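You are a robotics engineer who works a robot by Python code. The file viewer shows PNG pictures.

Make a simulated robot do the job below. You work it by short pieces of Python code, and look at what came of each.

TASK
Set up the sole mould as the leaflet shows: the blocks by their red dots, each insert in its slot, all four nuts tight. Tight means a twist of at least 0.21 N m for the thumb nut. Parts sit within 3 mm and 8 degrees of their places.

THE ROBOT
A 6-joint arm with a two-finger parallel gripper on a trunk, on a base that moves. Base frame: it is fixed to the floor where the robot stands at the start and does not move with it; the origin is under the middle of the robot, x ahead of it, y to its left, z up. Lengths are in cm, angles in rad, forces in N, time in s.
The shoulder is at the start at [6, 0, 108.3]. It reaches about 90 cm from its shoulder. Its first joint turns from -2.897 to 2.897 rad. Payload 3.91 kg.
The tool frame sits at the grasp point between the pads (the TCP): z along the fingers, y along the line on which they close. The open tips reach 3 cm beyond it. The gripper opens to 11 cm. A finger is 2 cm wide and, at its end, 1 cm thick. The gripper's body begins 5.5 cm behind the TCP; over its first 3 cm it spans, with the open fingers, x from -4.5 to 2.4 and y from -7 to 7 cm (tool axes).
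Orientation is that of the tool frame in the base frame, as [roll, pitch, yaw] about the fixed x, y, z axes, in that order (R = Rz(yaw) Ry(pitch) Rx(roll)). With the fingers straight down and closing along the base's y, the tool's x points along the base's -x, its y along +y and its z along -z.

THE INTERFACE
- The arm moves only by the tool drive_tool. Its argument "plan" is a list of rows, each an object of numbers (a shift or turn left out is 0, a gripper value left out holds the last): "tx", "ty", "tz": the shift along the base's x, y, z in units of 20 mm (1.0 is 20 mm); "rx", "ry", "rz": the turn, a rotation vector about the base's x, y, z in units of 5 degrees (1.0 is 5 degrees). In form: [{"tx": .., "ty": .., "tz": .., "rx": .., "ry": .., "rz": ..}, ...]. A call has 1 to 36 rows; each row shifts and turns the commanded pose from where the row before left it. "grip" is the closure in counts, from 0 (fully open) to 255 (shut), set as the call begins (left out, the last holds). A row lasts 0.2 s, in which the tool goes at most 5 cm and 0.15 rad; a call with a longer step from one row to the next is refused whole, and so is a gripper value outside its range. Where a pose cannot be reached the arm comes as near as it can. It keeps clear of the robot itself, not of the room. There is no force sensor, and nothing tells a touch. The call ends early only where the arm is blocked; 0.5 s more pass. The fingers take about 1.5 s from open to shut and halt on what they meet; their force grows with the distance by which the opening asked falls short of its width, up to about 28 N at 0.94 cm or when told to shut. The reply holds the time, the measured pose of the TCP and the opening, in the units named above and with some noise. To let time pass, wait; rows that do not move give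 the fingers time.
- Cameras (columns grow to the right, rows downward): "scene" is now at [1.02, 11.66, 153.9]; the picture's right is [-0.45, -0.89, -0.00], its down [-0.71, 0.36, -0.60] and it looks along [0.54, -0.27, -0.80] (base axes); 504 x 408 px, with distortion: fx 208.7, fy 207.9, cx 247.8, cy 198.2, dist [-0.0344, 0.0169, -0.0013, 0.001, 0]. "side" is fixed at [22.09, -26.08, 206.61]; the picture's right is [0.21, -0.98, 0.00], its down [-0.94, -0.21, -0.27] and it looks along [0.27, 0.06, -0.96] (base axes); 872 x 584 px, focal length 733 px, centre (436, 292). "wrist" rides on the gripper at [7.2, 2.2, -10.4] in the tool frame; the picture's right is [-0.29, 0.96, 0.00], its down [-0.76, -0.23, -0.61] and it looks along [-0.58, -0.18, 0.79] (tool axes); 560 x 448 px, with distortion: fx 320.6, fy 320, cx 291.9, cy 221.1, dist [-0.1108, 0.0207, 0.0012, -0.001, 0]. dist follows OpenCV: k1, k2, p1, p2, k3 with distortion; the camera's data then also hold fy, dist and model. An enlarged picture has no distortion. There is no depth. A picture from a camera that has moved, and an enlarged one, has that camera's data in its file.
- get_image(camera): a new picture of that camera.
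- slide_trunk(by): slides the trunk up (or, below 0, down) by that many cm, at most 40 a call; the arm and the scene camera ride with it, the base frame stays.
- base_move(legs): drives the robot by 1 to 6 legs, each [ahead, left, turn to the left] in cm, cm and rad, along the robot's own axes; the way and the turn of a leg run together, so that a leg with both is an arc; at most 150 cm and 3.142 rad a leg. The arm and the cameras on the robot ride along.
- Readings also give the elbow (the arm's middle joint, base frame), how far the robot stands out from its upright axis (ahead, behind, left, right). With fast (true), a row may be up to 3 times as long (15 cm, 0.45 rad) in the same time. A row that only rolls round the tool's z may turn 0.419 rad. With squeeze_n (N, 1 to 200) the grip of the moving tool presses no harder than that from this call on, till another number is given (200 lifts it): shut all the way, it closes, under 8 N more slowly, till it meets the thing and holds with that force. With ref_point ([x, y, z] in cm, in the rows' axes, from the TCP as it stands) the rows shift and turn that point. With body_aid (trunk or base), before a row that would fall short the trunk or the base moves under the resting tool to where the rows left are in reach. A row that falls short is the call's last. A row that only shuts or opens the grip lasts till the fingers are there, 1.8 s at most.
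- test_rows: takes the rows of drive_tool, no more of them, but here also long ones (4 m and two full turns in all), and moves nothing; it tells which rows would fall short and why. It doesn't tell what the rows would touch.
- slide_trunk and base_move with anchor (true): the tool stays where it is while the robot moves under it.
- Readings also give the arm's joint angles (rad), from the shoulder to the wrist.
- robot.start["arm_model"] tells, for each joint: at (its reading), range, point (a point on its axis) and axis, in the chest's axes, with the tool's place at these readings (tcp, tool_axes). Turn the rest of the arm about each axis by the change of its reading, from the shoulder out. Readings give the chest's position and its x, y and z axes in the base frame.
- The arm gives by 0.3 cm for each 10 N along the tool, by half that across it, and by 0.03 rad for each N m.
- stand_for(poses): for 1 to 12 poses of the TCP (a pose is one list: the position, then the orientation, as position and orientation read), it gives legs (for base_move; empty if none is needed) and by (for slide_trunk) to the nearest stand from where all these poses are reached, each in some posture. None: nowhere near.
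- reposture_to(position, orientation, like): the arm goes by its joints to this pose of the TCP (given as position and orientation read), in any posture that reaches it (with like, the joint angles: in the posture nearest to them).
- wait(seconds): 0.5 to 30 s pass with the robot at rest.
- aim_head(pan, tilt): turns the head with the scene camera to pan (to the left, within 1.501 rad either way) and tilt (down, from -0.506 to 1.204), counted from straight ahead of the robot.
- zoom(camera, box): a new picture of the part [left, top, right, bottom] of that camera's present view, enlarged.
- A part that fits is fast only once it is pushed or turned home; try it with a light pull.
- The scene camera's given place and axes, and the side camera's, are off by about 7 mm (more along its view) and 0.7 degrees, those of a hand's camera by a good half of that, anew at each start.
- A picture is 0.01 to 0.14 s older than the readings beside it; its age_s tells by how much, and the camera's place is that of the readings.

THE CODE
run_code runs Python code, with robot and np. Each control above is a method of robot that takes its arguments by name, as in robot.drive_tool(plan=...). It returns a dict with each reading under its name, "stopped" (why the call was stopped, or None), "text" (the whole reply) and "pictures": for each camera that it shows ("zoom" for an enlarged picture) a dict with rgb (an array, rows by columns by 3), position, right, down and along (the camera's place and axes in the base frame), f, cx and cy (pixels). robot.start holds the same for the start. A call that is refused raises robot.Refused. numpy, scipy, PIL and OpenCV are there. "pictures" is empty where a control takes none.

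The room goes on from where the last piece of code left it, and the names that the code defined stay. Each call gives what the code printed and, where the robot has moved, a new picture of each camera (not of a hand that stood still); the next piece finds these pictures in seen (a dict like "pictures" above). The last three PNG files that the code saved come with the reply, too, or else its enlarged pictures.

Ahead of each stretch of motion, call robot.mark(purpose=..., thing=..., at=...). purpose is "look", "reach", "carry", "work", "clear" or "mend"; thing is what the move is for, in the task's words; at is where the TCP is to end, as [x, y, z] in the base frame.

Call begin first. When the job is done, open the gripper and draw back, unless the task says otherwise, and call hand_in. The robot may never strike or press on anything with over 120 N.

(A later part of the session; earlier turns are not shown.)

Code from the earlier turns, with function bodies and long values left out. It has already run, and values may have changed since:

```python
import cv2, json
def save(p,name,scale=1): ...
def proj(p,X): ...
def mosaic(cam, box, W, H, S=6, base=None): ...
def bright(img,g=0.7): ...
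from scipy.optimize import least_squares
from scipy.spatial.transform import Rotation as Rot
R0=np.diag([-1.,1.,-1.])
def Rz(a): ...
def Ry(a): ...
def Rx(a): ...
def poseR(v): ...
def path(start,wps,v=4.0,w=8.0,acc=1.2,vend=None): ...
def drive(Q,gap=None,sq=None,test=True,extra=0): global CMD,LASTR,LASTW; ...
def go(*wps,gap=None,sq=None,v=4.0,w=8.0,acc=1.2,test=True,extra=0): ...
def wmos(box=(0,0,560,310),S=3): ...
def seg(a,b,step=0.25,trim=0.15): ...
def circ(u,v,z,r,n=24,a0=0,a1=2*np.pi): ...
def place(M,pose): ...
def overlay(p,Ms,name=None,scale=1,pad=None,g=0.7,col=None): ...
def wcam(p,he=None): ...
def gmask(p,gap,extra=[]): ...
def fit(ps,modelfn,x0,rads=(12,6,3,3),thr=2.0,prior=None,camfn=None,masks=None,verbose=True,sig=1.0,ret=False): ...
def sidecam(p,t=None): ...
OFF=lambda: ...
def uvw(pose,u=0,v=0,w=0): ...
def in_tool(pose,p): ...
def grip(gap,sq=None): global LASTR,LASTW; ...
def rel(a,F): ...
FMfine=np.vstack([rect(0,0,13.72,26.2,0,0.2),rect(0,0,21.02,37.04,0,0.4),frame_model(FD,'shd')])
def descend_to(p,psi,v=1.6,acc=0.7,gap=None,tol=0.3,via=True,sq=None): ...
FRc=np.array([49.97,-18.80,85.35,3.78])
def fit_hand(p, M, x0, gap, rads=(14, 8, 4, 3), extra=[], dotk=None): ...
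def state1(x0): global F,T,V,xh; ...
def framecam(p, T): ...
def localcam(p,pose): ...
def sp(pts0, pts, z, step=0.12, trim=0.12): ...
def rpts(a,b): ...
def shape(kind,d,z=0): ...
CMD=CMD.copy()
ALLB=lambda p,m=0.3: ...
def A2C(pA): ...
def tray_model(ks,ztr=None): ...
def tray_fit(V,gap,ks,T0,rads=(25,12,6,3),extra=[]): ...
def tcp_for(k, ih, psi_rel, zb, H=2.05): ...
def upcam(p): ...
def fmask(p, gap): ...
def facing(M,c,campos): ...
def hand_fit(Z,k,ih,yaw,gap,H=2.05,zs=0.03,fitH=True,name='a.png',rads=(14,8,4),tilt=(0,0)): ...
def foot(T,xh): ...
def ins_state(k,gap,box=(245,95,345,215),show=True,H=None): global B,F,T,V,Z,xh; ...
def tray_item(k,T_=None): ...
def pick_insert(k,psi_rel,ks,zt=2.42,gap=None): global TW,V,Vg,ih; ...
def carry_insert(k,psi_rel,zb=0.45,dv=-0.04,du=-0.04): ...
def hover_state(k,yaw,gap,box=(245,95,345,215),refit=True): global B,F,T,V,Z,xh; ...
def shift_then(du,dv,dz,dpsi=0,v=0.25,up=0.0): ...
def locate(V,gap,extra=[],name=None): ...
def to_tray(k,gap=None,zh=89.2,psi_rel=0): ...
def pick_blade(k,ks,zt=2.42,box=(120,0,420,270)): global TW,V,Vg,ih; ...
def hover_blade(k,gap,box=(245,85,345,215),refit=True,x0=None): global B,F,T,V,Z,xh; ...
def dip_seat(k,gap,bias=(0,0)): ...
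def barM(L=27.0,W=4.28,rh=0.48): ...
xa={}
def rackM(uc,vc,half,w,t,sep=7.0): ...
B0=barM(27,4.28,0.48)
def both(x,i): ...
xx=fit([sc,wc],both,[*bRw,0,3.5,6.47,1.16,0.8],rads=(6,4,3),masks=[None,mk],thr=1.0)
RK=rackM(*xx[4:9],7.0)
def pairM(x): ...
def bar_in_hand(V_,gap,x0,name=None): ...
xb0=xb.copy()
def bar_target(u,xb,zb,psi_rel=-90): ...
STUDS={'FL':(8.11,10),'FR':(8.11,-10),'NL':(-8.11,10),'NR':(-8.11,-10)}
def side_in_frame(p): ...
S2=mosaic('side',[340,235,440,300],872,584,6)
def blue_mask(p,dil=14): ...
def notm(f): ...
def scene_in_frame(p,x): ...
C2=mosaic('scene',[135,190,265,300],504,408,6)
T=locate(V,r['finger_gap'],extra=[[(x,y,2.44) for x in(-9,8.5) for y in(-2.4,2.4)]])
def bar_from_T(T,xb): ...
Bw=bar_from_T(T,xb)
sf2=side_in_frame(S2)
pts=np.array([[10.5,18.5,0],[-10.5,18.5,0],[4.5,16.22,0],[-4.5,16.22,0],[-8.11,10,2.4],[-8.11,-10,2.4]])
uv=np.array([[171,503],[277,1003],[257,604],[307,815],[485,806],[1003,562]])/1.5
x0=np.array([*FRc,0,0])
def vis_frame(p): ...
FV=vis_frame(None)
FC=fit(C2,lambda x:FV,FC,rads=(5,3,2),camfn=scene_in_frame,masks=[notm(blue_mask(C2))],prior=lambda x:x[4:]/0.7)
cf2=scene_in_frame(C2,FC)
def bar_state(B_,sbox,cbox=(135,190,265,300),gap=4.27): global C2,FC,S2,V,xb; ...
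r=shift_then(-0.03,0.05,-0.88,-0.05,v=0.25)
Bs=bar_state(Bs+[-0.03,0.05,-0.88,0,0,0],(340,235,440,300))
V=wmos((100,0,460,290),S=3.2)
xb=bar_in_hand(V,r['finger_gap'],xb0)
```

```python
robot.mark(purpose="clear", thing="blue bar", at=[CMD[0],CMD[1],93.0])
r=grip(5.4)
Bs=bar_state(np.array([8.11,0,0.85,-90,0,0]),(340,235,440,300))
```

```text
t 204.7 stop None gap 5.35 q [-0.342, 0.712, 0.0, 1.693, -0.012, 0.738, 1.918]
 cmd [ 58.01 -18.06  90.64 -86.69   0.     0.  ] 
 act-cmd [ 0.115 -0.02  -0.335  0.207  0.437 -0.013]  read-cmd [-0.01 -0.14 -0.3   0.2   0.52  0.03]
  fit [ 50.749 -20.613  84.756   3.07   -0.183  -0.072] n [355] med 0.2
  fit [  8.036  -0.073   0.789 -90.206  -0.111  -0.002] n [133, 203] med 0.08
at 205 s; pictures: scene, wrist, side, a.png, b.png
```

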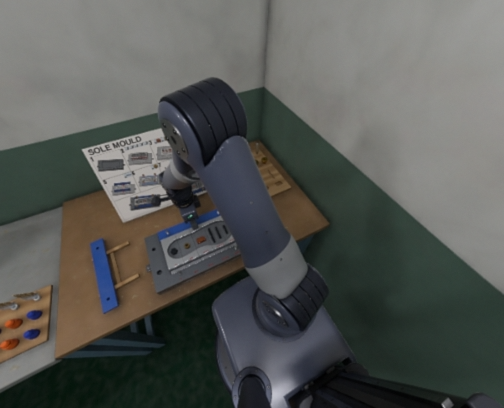

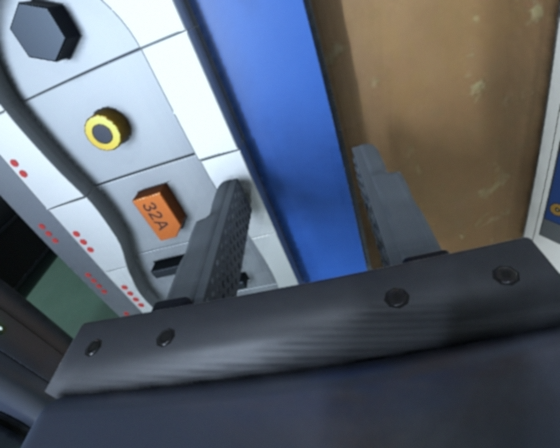

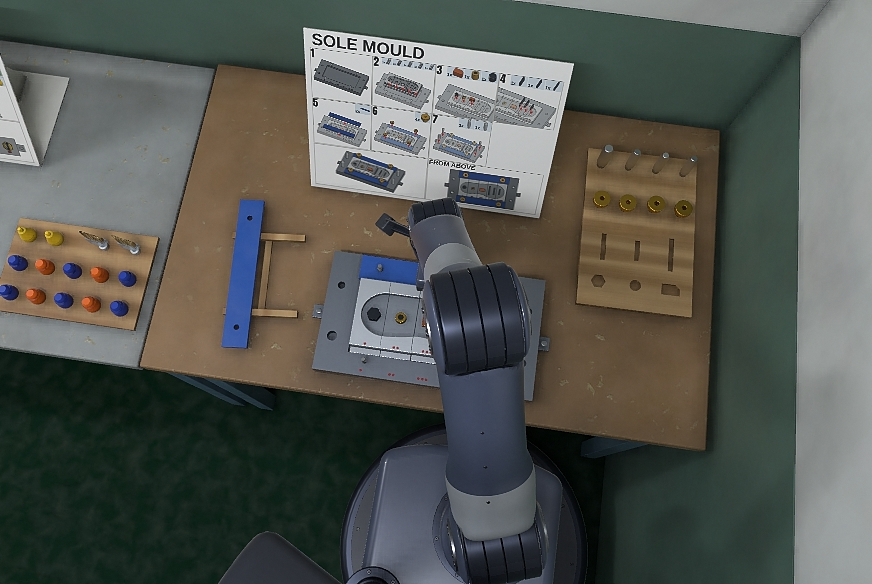

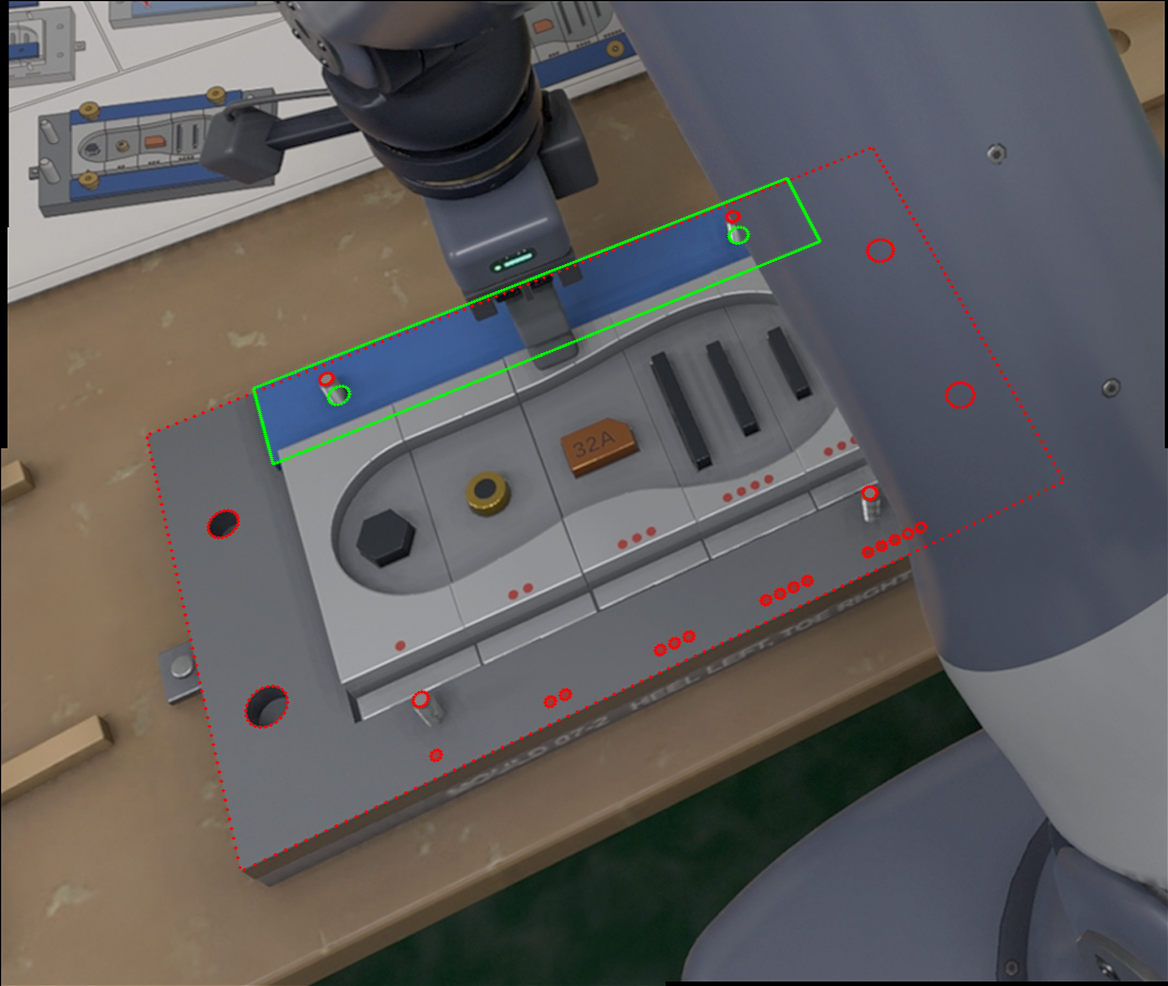

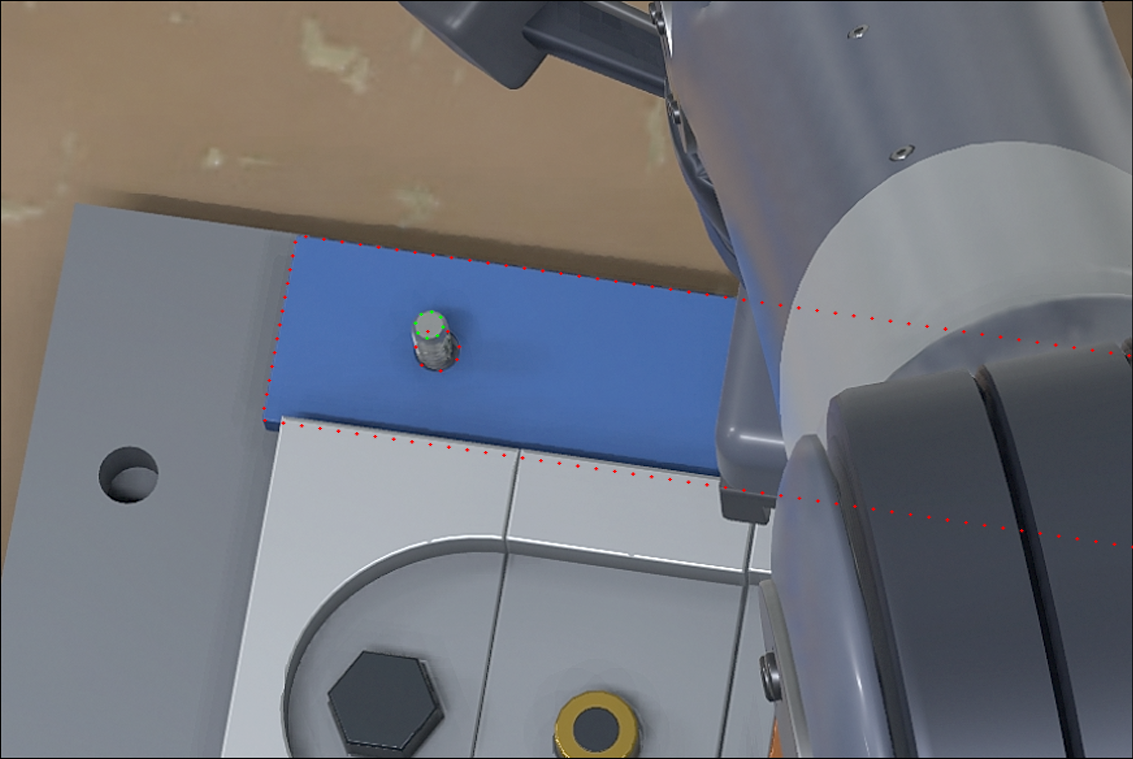

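```python
SB2=mosaic('side',[205,185,325,365],872,584,6); sc2=sidecam(SB2); sc2.pop('_f',None)
xl=fit(sc2,lambda x:place(B0,[x[0],x[1],84.0,x[2]]),xa['barL'][:3],rads=(12,6,3,2)); print(xl-xa['barL'][:3])
assert np.abs(xl-xa['barL'][:3]).max()<0.1
bL=np.array([52.485,15.37,84.3,9.55])
robot.mark(purpose="reach", thing="blue bar", at=[bL[0],bL[1],86.8])
r=go((CMD[0],CMD[1],CMD[2]+1.6),(CMD[0]-0.4,CMD[1]+3,93.8,CMD[3]+8),(bL[0]+0.4,bL[1]-4,93.0,bL[3]-2),(bL[0],bL[1],89.6,bL[3]),v=4,acc=1.1,gap=5.6)
V=wmos((30,0,500,300),S=3.2); wc=wcam(V); mk=gmask(V,r['finger_gap'])
RKfull=np.vstack([RK]+[seg((xx[4]+s*7+e*xx[7]/2,xx[5]-5.7,-xx[8]),(xx[4]+s*7+e*xx[7]/2,xx[5]-1.3,-xx[8]),0.3) for s in(-1,1) for e in(-1,1)])
def LM(x): return place(np.vstack([B0,place(RKfull,[0,-7.0,0,0])]),x)
bLw=fit(wc,LM,bL+[*OFF()[:3],0],rads=(18,10,5,3),masks=[mk],thr=1.0)
overlay(wc,[LM(bLw)],'a.png',0.9)
print(in_tool(bLw,V))
```

```text
fit [52.62  15.217  9.234] n [520] med 0.18
[ 0.00090257  0.00115092 -0.00065352]
t 208.9 stop None gap 5.55 q [-0.929, 1.089, 0.0, 0.956, -0.009, 1.091, 0.824]
 cmd [52.48 15.37 89.6   9.55  0.    0.  ] 
 act-cmd [-0.112  0.042 -0.383 -0.137  0.334 -0.122]  read-cmd [ 0.11 -0.04 -0.44 -0.12  0.52 -0.15]
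  fit [52.443 15.312 84.108  9.496] n [333] med 0.23
(array([-0.023, -0.099,  5.109]), np.float64(0.084))
at 209 s; pictures: scene, wrist, side, a.png
```

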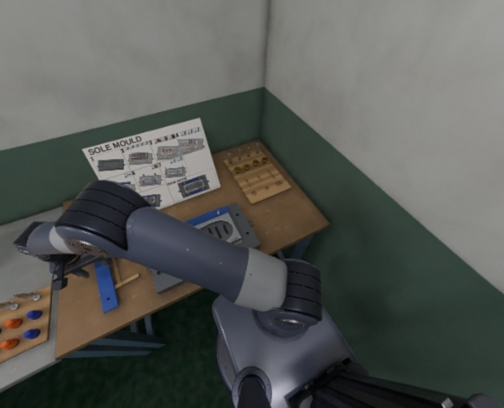

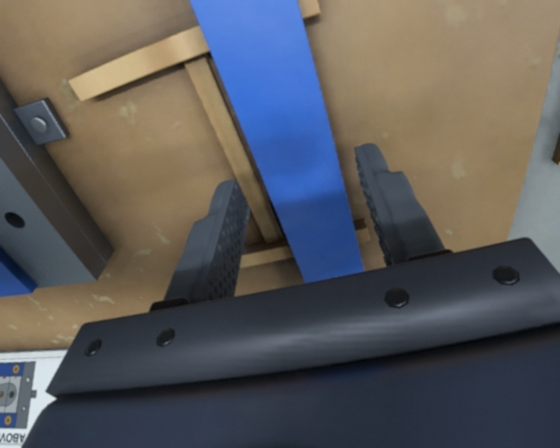

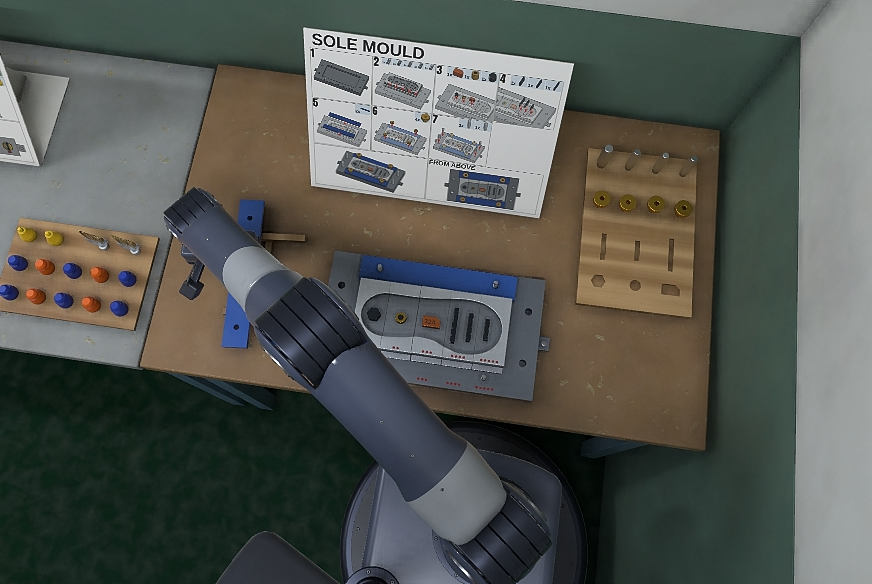

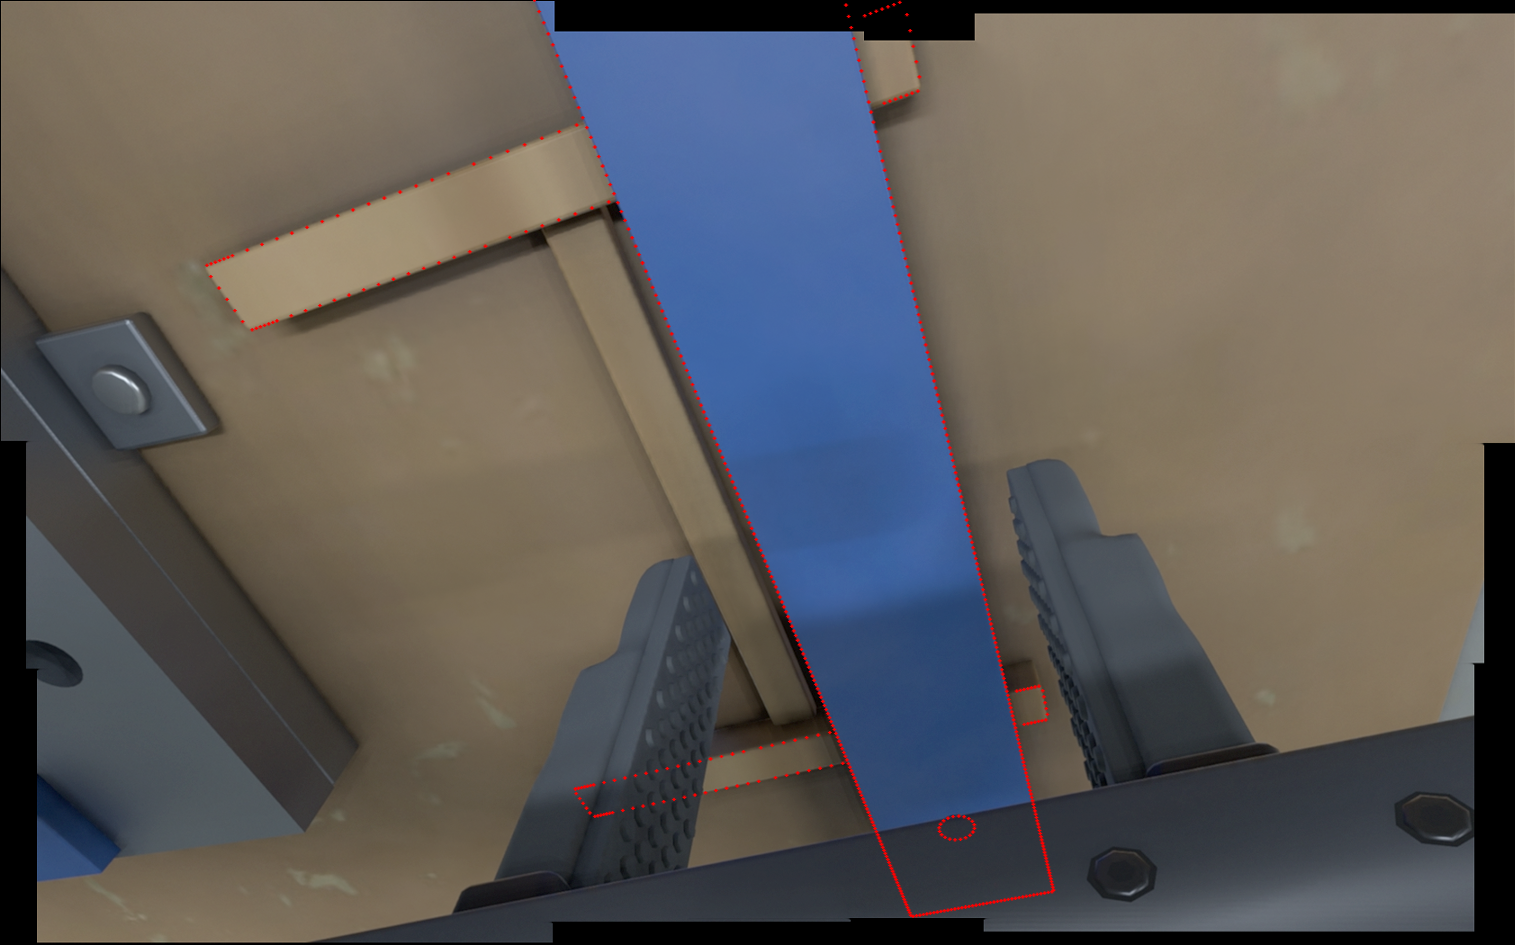

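```python
r=descend_to(uvw(bLw,0,0,2.47),bLw[3],v=0.9,acc=0.45)
V=wmos((30,0,500,300),S=3.2); wc=wcam(V); mk=gmask(V,r['finger_gap'])
bLw=fit(wc,LM,bLw,rads=(18,10,5,3),masks=[mk],thr=1.0)
ib0=in_tool(bLw,V); print(ib0)
assert abs(ib0[0][0])<0.3 and abs(ib0[0][1])<0.25 and 2.3<ib0[0][2]<2.62
r=grip(0); assert 3.9<r['finger_gap']<4.4
Vg=wmos((30,0,500,300),S=3.2); q=upcam(Vg); mk=gmask(Vg,r['finger_gap'])
c=R0@ib0[0]
xs=fit(q,lambda x:place(place(RKfull,[0,-7.0,0,0]),x),[*c,ib0[1],0,0],rads=(10,5,3),masks=[mk],thr=1.0,prior=lambda x:[(x[2]-c[2])/0.03,x[4]/0.1,x[5]/0.1])
xb=bar_in_hand(Vg,r['finger_gap'],xs.copy()); xb0=xb.copy()
tg=bar_target(-8.11,xb,2.8); print(tg)
robot.mark(purpose="carry", thing="blue bar", at=[*tg[:2].round(2).tolist(),90.6])
Q=path(CMD,[(CMD[0],CMD[1],CMD[2]+2.5),(CMD[0]-0.4,CMD[1]-1.8,92.6,CMD[3]-4),(tg[0]+1.0,tg[1]+4,93.6,tg[3]+6),(tg[0],tg[1]+0.2,92.8,tg[3]),tg],v=3,w=6,acc=0.8); print(len(Q))
r=drive(Q)
V=wmos((0,0,560,290),S=3.2)
xb=bar_in_hand(V,r['finger_gap'],xb0,'c.png')
T=locate(V,r['finger_gap'],extra=[[(x,y,2.44) for x in(-9,8.5) for y in(-2.4,2.4)]])
print('true-cmd',(T-np.array([*rel(CMD,FRc),CMD[4],CMD[5]])).round(3))
Bw=bar_from_T(T,xb); print('bar by wrist',Bw.round(3))
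Bs=bar_state(Bw,(325,325,440,395),cbox=(135,200,265,300))
```

```text
t 210.3 stop None gap 5.55 q [-0.923, 1.131, 0.0, 0.958, -0.009, 1.047, 0.82]
 cmd [52.56 15.27 86.96  9.63  0.    0.  ] 
 act-cmd [ 0.125 -0.115 -0.258 -0.241  0.36  -0.203]  read-cmd [ 0.21 -0.19 -0.33 -0.2   0.4  -0.21]
  fit [52.602 15.218 84.085  9.493] n [258] med 0.28
(array([0.083, 0.084, 2.617]), np.float64(0.102))
t 211.3 stop None gap 4.27 q [-0.925, 1.133, 0.0, 0.955, -0.009, 1.051, 0.822]
 cmd [52.56 15.27 86.96  9.63  0.    0.  ] 
 act-cmd [ 0.119 -0.077 -0.241 -0.264  0.323 -0.245]  read-cmd [ 0.2  -0.15 -0.32 -0.2   0.4  -0.21]
  fit [-0.115  0.024 -2.571  0.096  0.06  -0.063] n [70] med 0.37
  fit [-0.115  0.002 -2.565  0.058  0.138 -0.063] n [116] med 0.08
[ 41.88365057 -19.44961147  91.66472674 -86.37769875]
23
t 216.2 stop None gap 4.27 q [-0.524, 0.44, 0.0, 2.176, -0.012, 0.534, 2.096]
 cmd [ 41.88 -19.45  91.66 -86.38   0.     0.  ] 
 act-cmd [ 0.123 -0.162 -0.147  0.082  0.631 -0.215]  read-cmd [ 0.26 -0.24 -0.27  0.17  0.63 -0.32]
  fit [-0.115  0.003 -2.578  0.235 -0.458 -0.063] n [122] med 0.3
  tool [ -8.099  -0.355   6.218 -90.076   0.731  -0.415] inliers 0
true-cmd [ 0.012 -0.24  -0.097  0.082  0.731 -0.415]
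bar by wrist [ -8.115  -0.273   3.639 -89.837  -1.187  -0.481]
  fit [ 50.753 -20.615  84.739   3.067  -0.192  -0.032] n [297] med 0.19
  fit [ -8.175  -0.168   3.567 -90.     -0.282  -0.464] n [199, 374] med 0.15
at 216 s; pictures: scene, wrist, side, c.png, a.png, b.png
```

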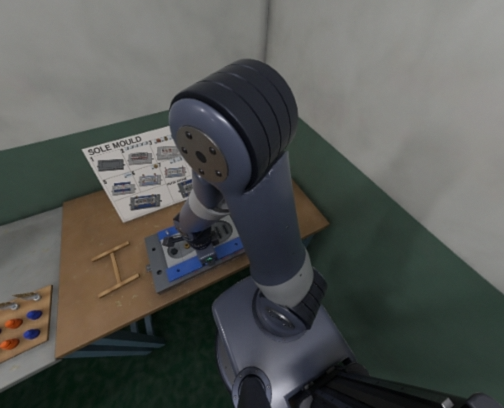

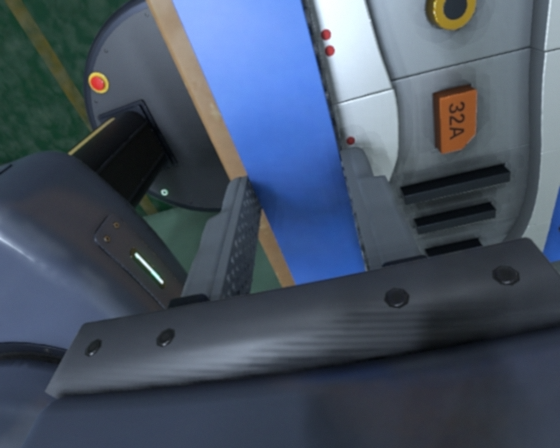

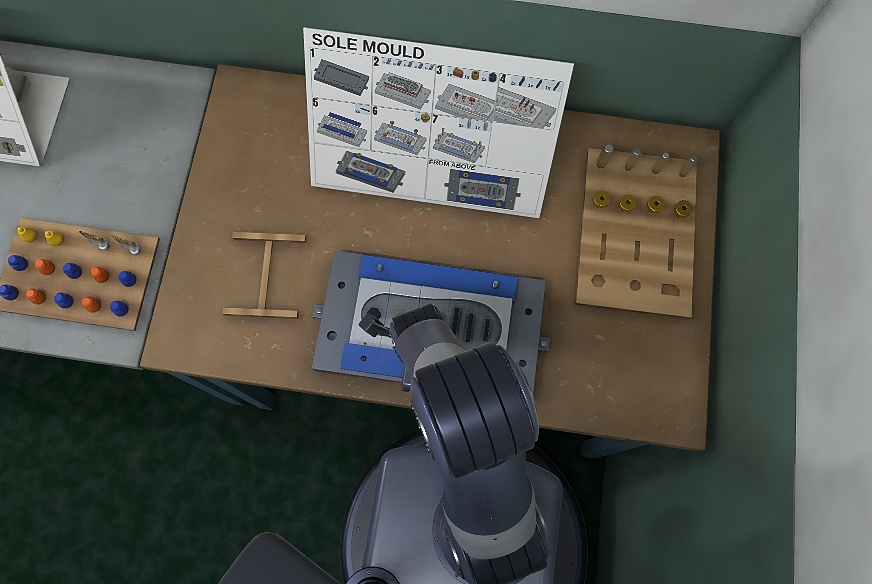

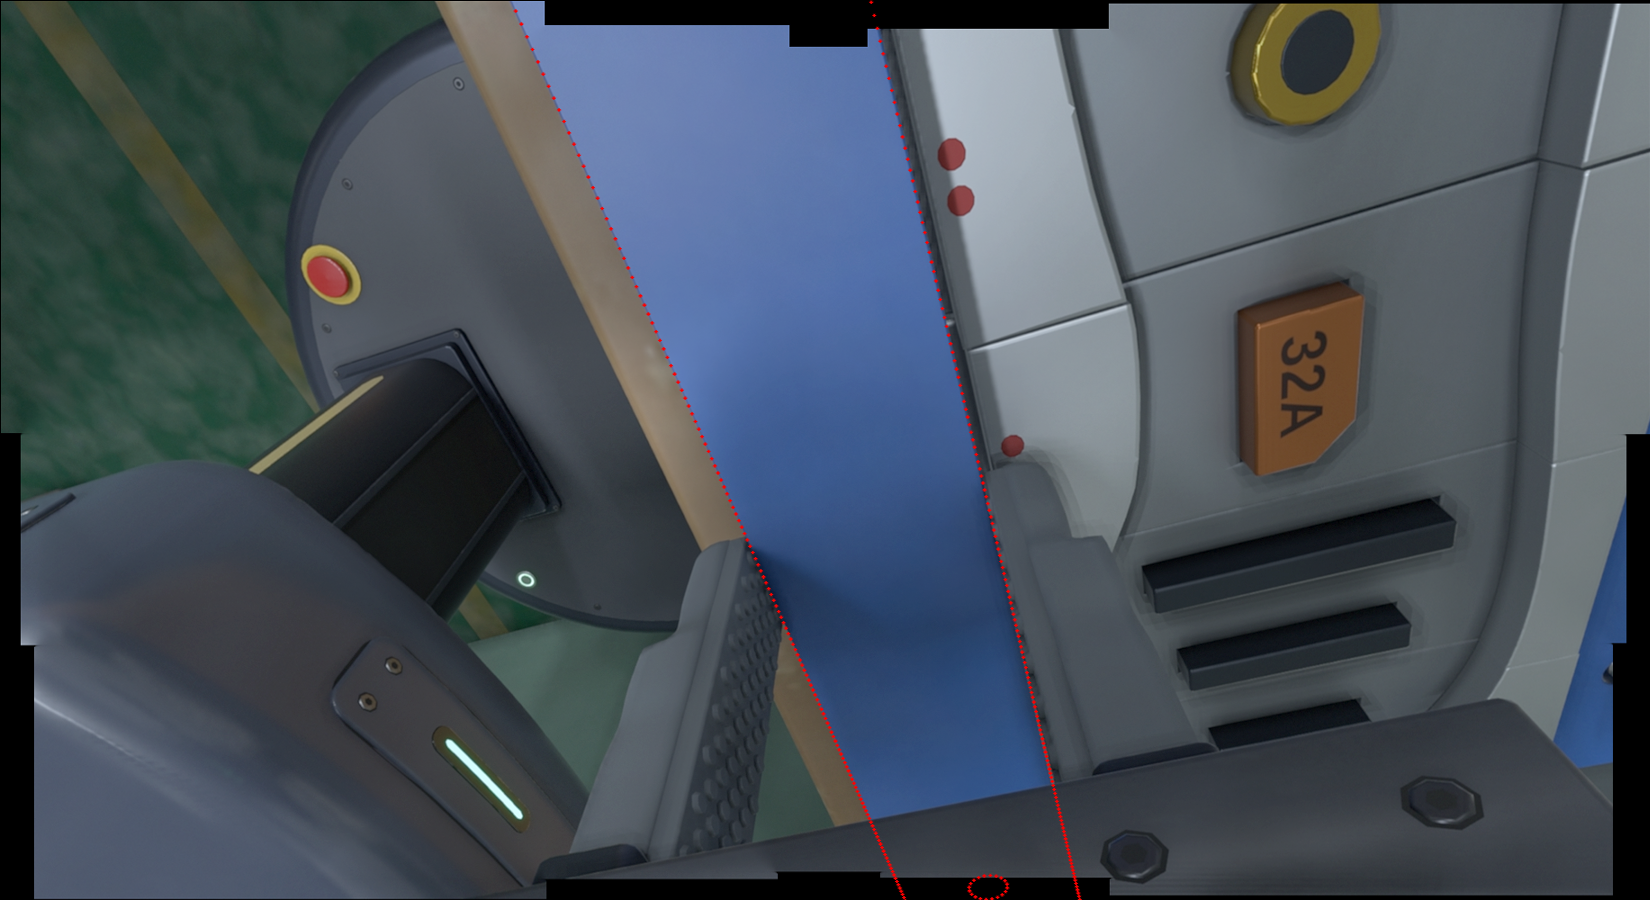

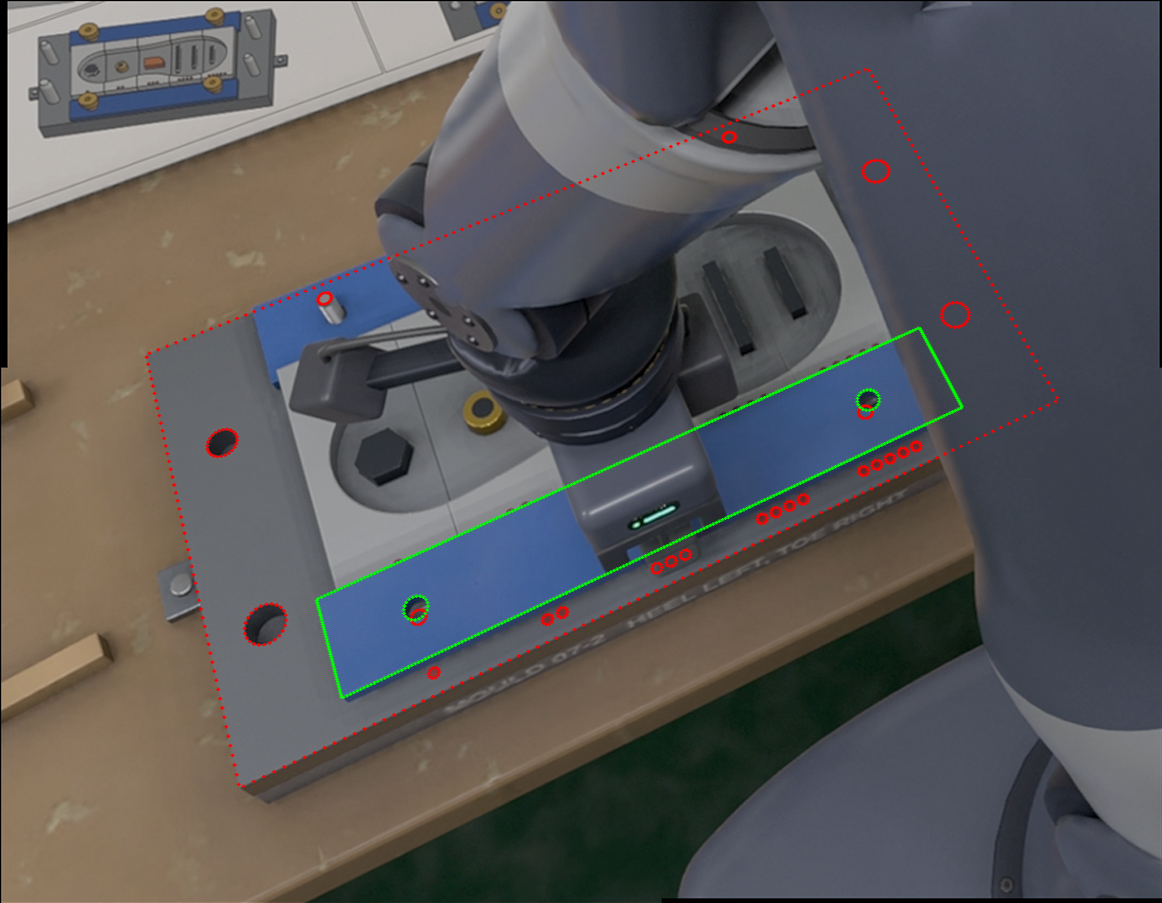

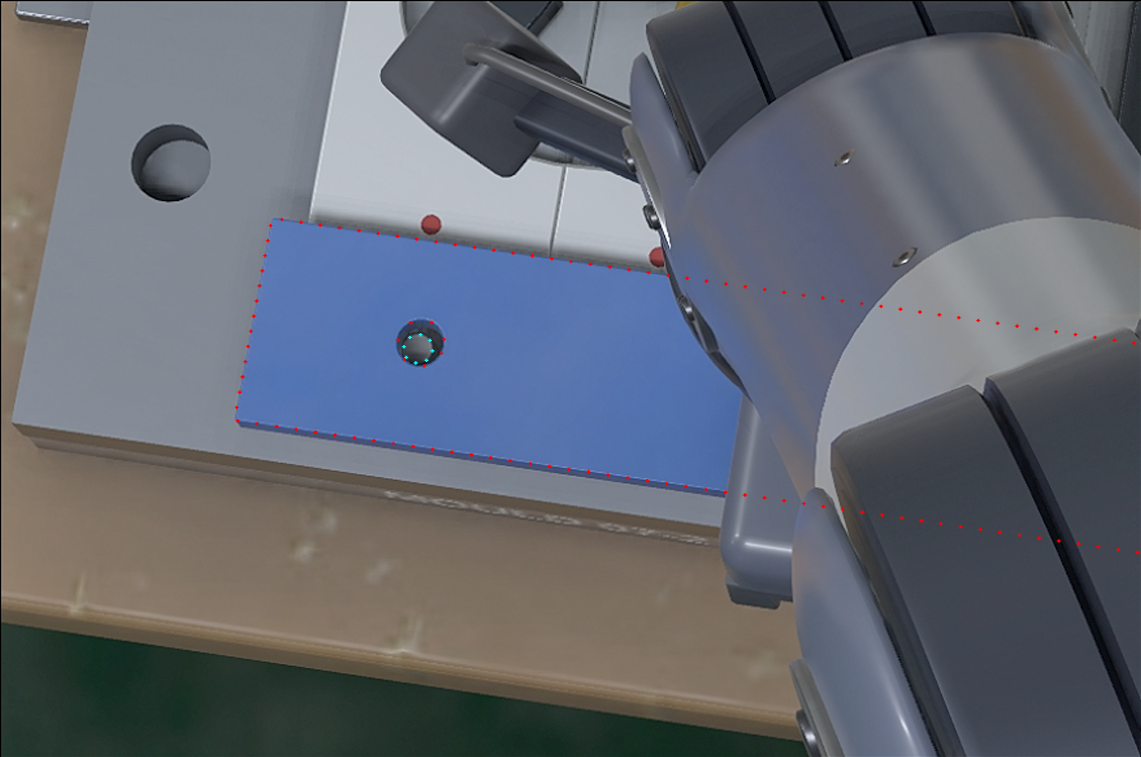

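```python
r=shift_then(0.07,0.19,-1.0,0,v=0.25)
Bs=bar_state(Bs+[0.07,0.19,-1.0,0,0,0],(325,325,440,395),cbox=(135,200,265,300))
```

```text
t 218.3 stop None gap 4.27 q [-0.525, 0.475, 0.0, 2.178, -0.009, 0.494, 2.101]
 cmd [ 41.94 -19.26  90.66 -86.38   0.     0.  ] 
 act-cmd [ 0.108 -0.012 -0.045 -0.109  0.366 -0.105]  read-cmd [ 0.16 -0.22 -0.18 -0.17  0.4  -0.21]
  fit [ 50.763 -20.613  84.743   3.041  -0.244  -0.078] n [217] med 0.09
  fit [ -8.12    0.026   2.694 -90.255   0.04   -0.435] n [199, 355] med 0.17
at 218 s; pictures: scene, wrist, side, a.png, b.png
```

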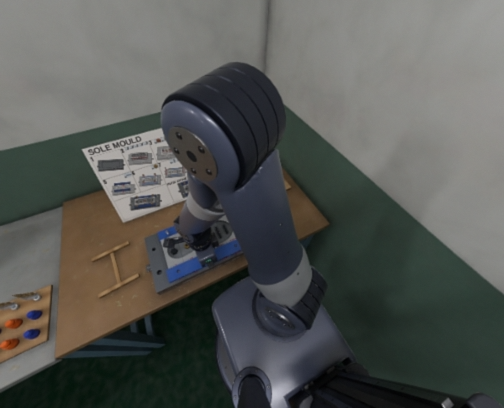

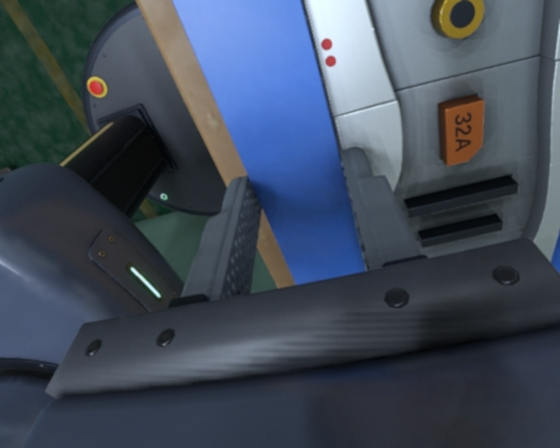

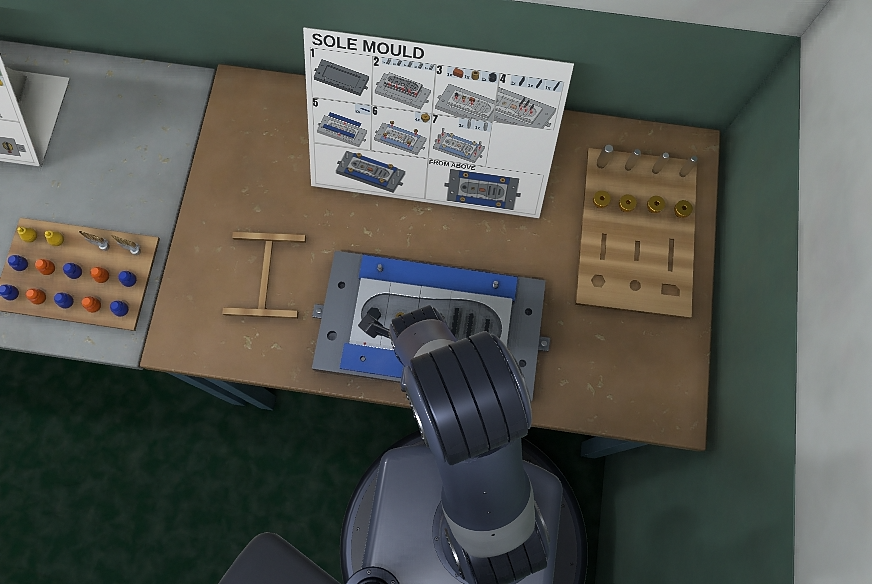

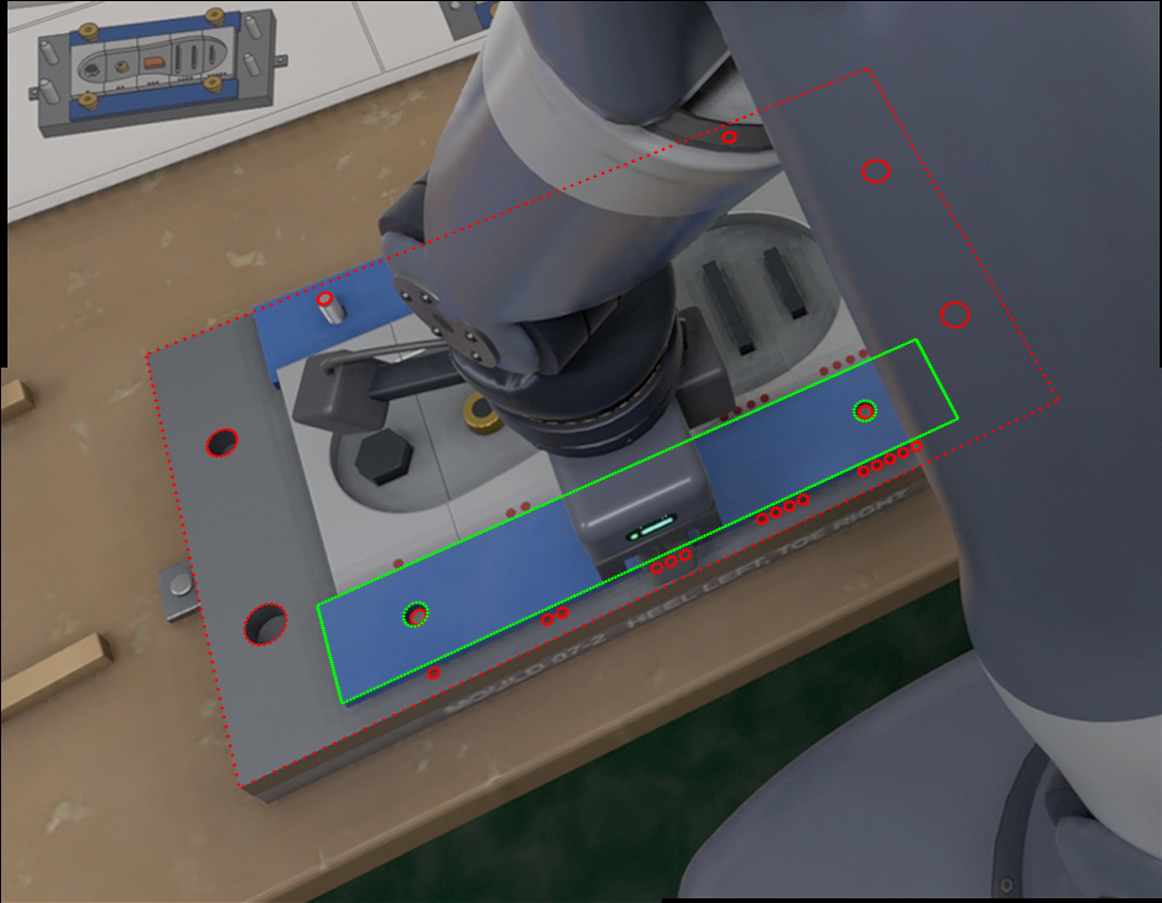

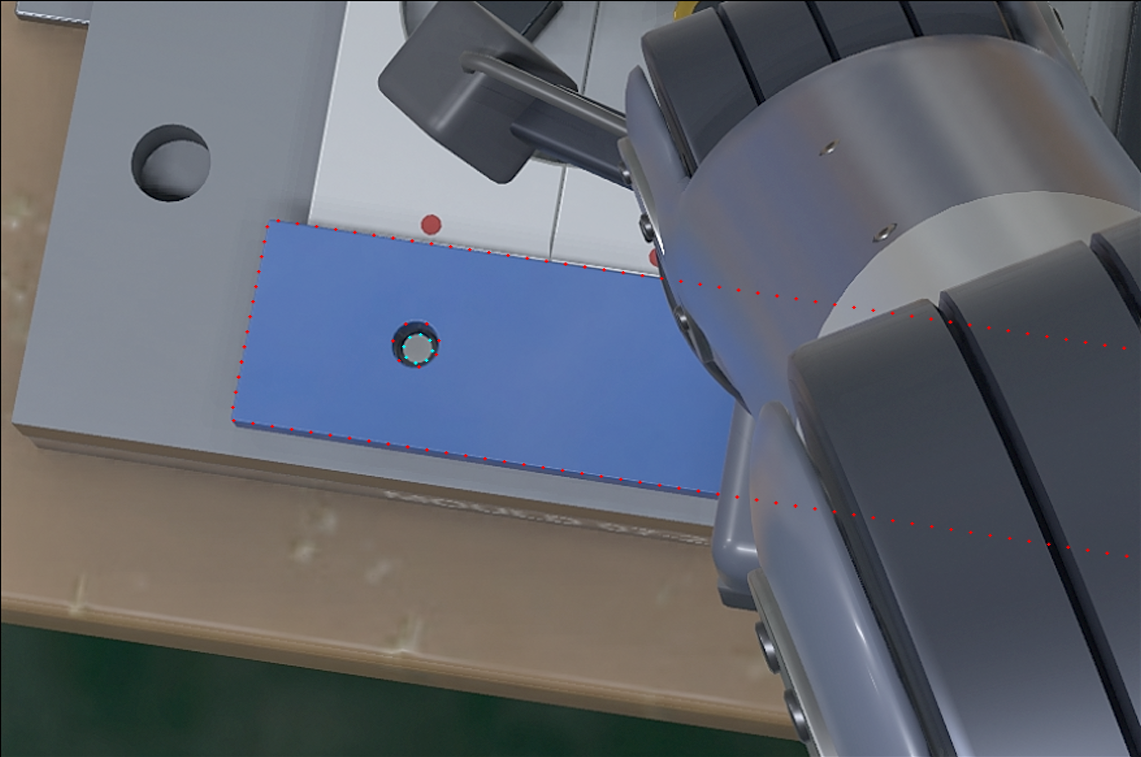

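```python
robot.mark(purpose="clear", thing="blue bar", at=[CMD[0],CMD[1],93.0])
r=grip(5.0)
Bs=bar_state(np.array([-8.11,0,0.8,-90,0,0]),(325,325,440,395),cbox=(135,200,265,300))
SN=mosaic('side',[575,135,715,235],872,584,6); save(bright(SN['rgb'],0.7),'c.png',1.5)
```

```text
t 218.9 stop None gap 4.93 q [-0.525, 0.476, 0.0, 2.178, -0.01, 0.494, 2.101]
 cmd [ 41.94 -19.26  90.66 -86.38   0.     0.  ] 
 act-cmd [ 0.095 -0.039 -0.069 -0.129  0.408 -0.113]  read-cmd [ 0.14 -0.25 -0.21 -0.17  0.4  -0.21]
  fit [ 50.767 -20.605  84.754   3.025  -0.308  -0.263] n [145] med 0.11
  fit [ -8.14   -0.018   0.713 -90.287   0.01   -0.014] n [196, 342] med 0.11
at 219 s; pictures: scene, wrist, side, a.png, b.png, c.png
```

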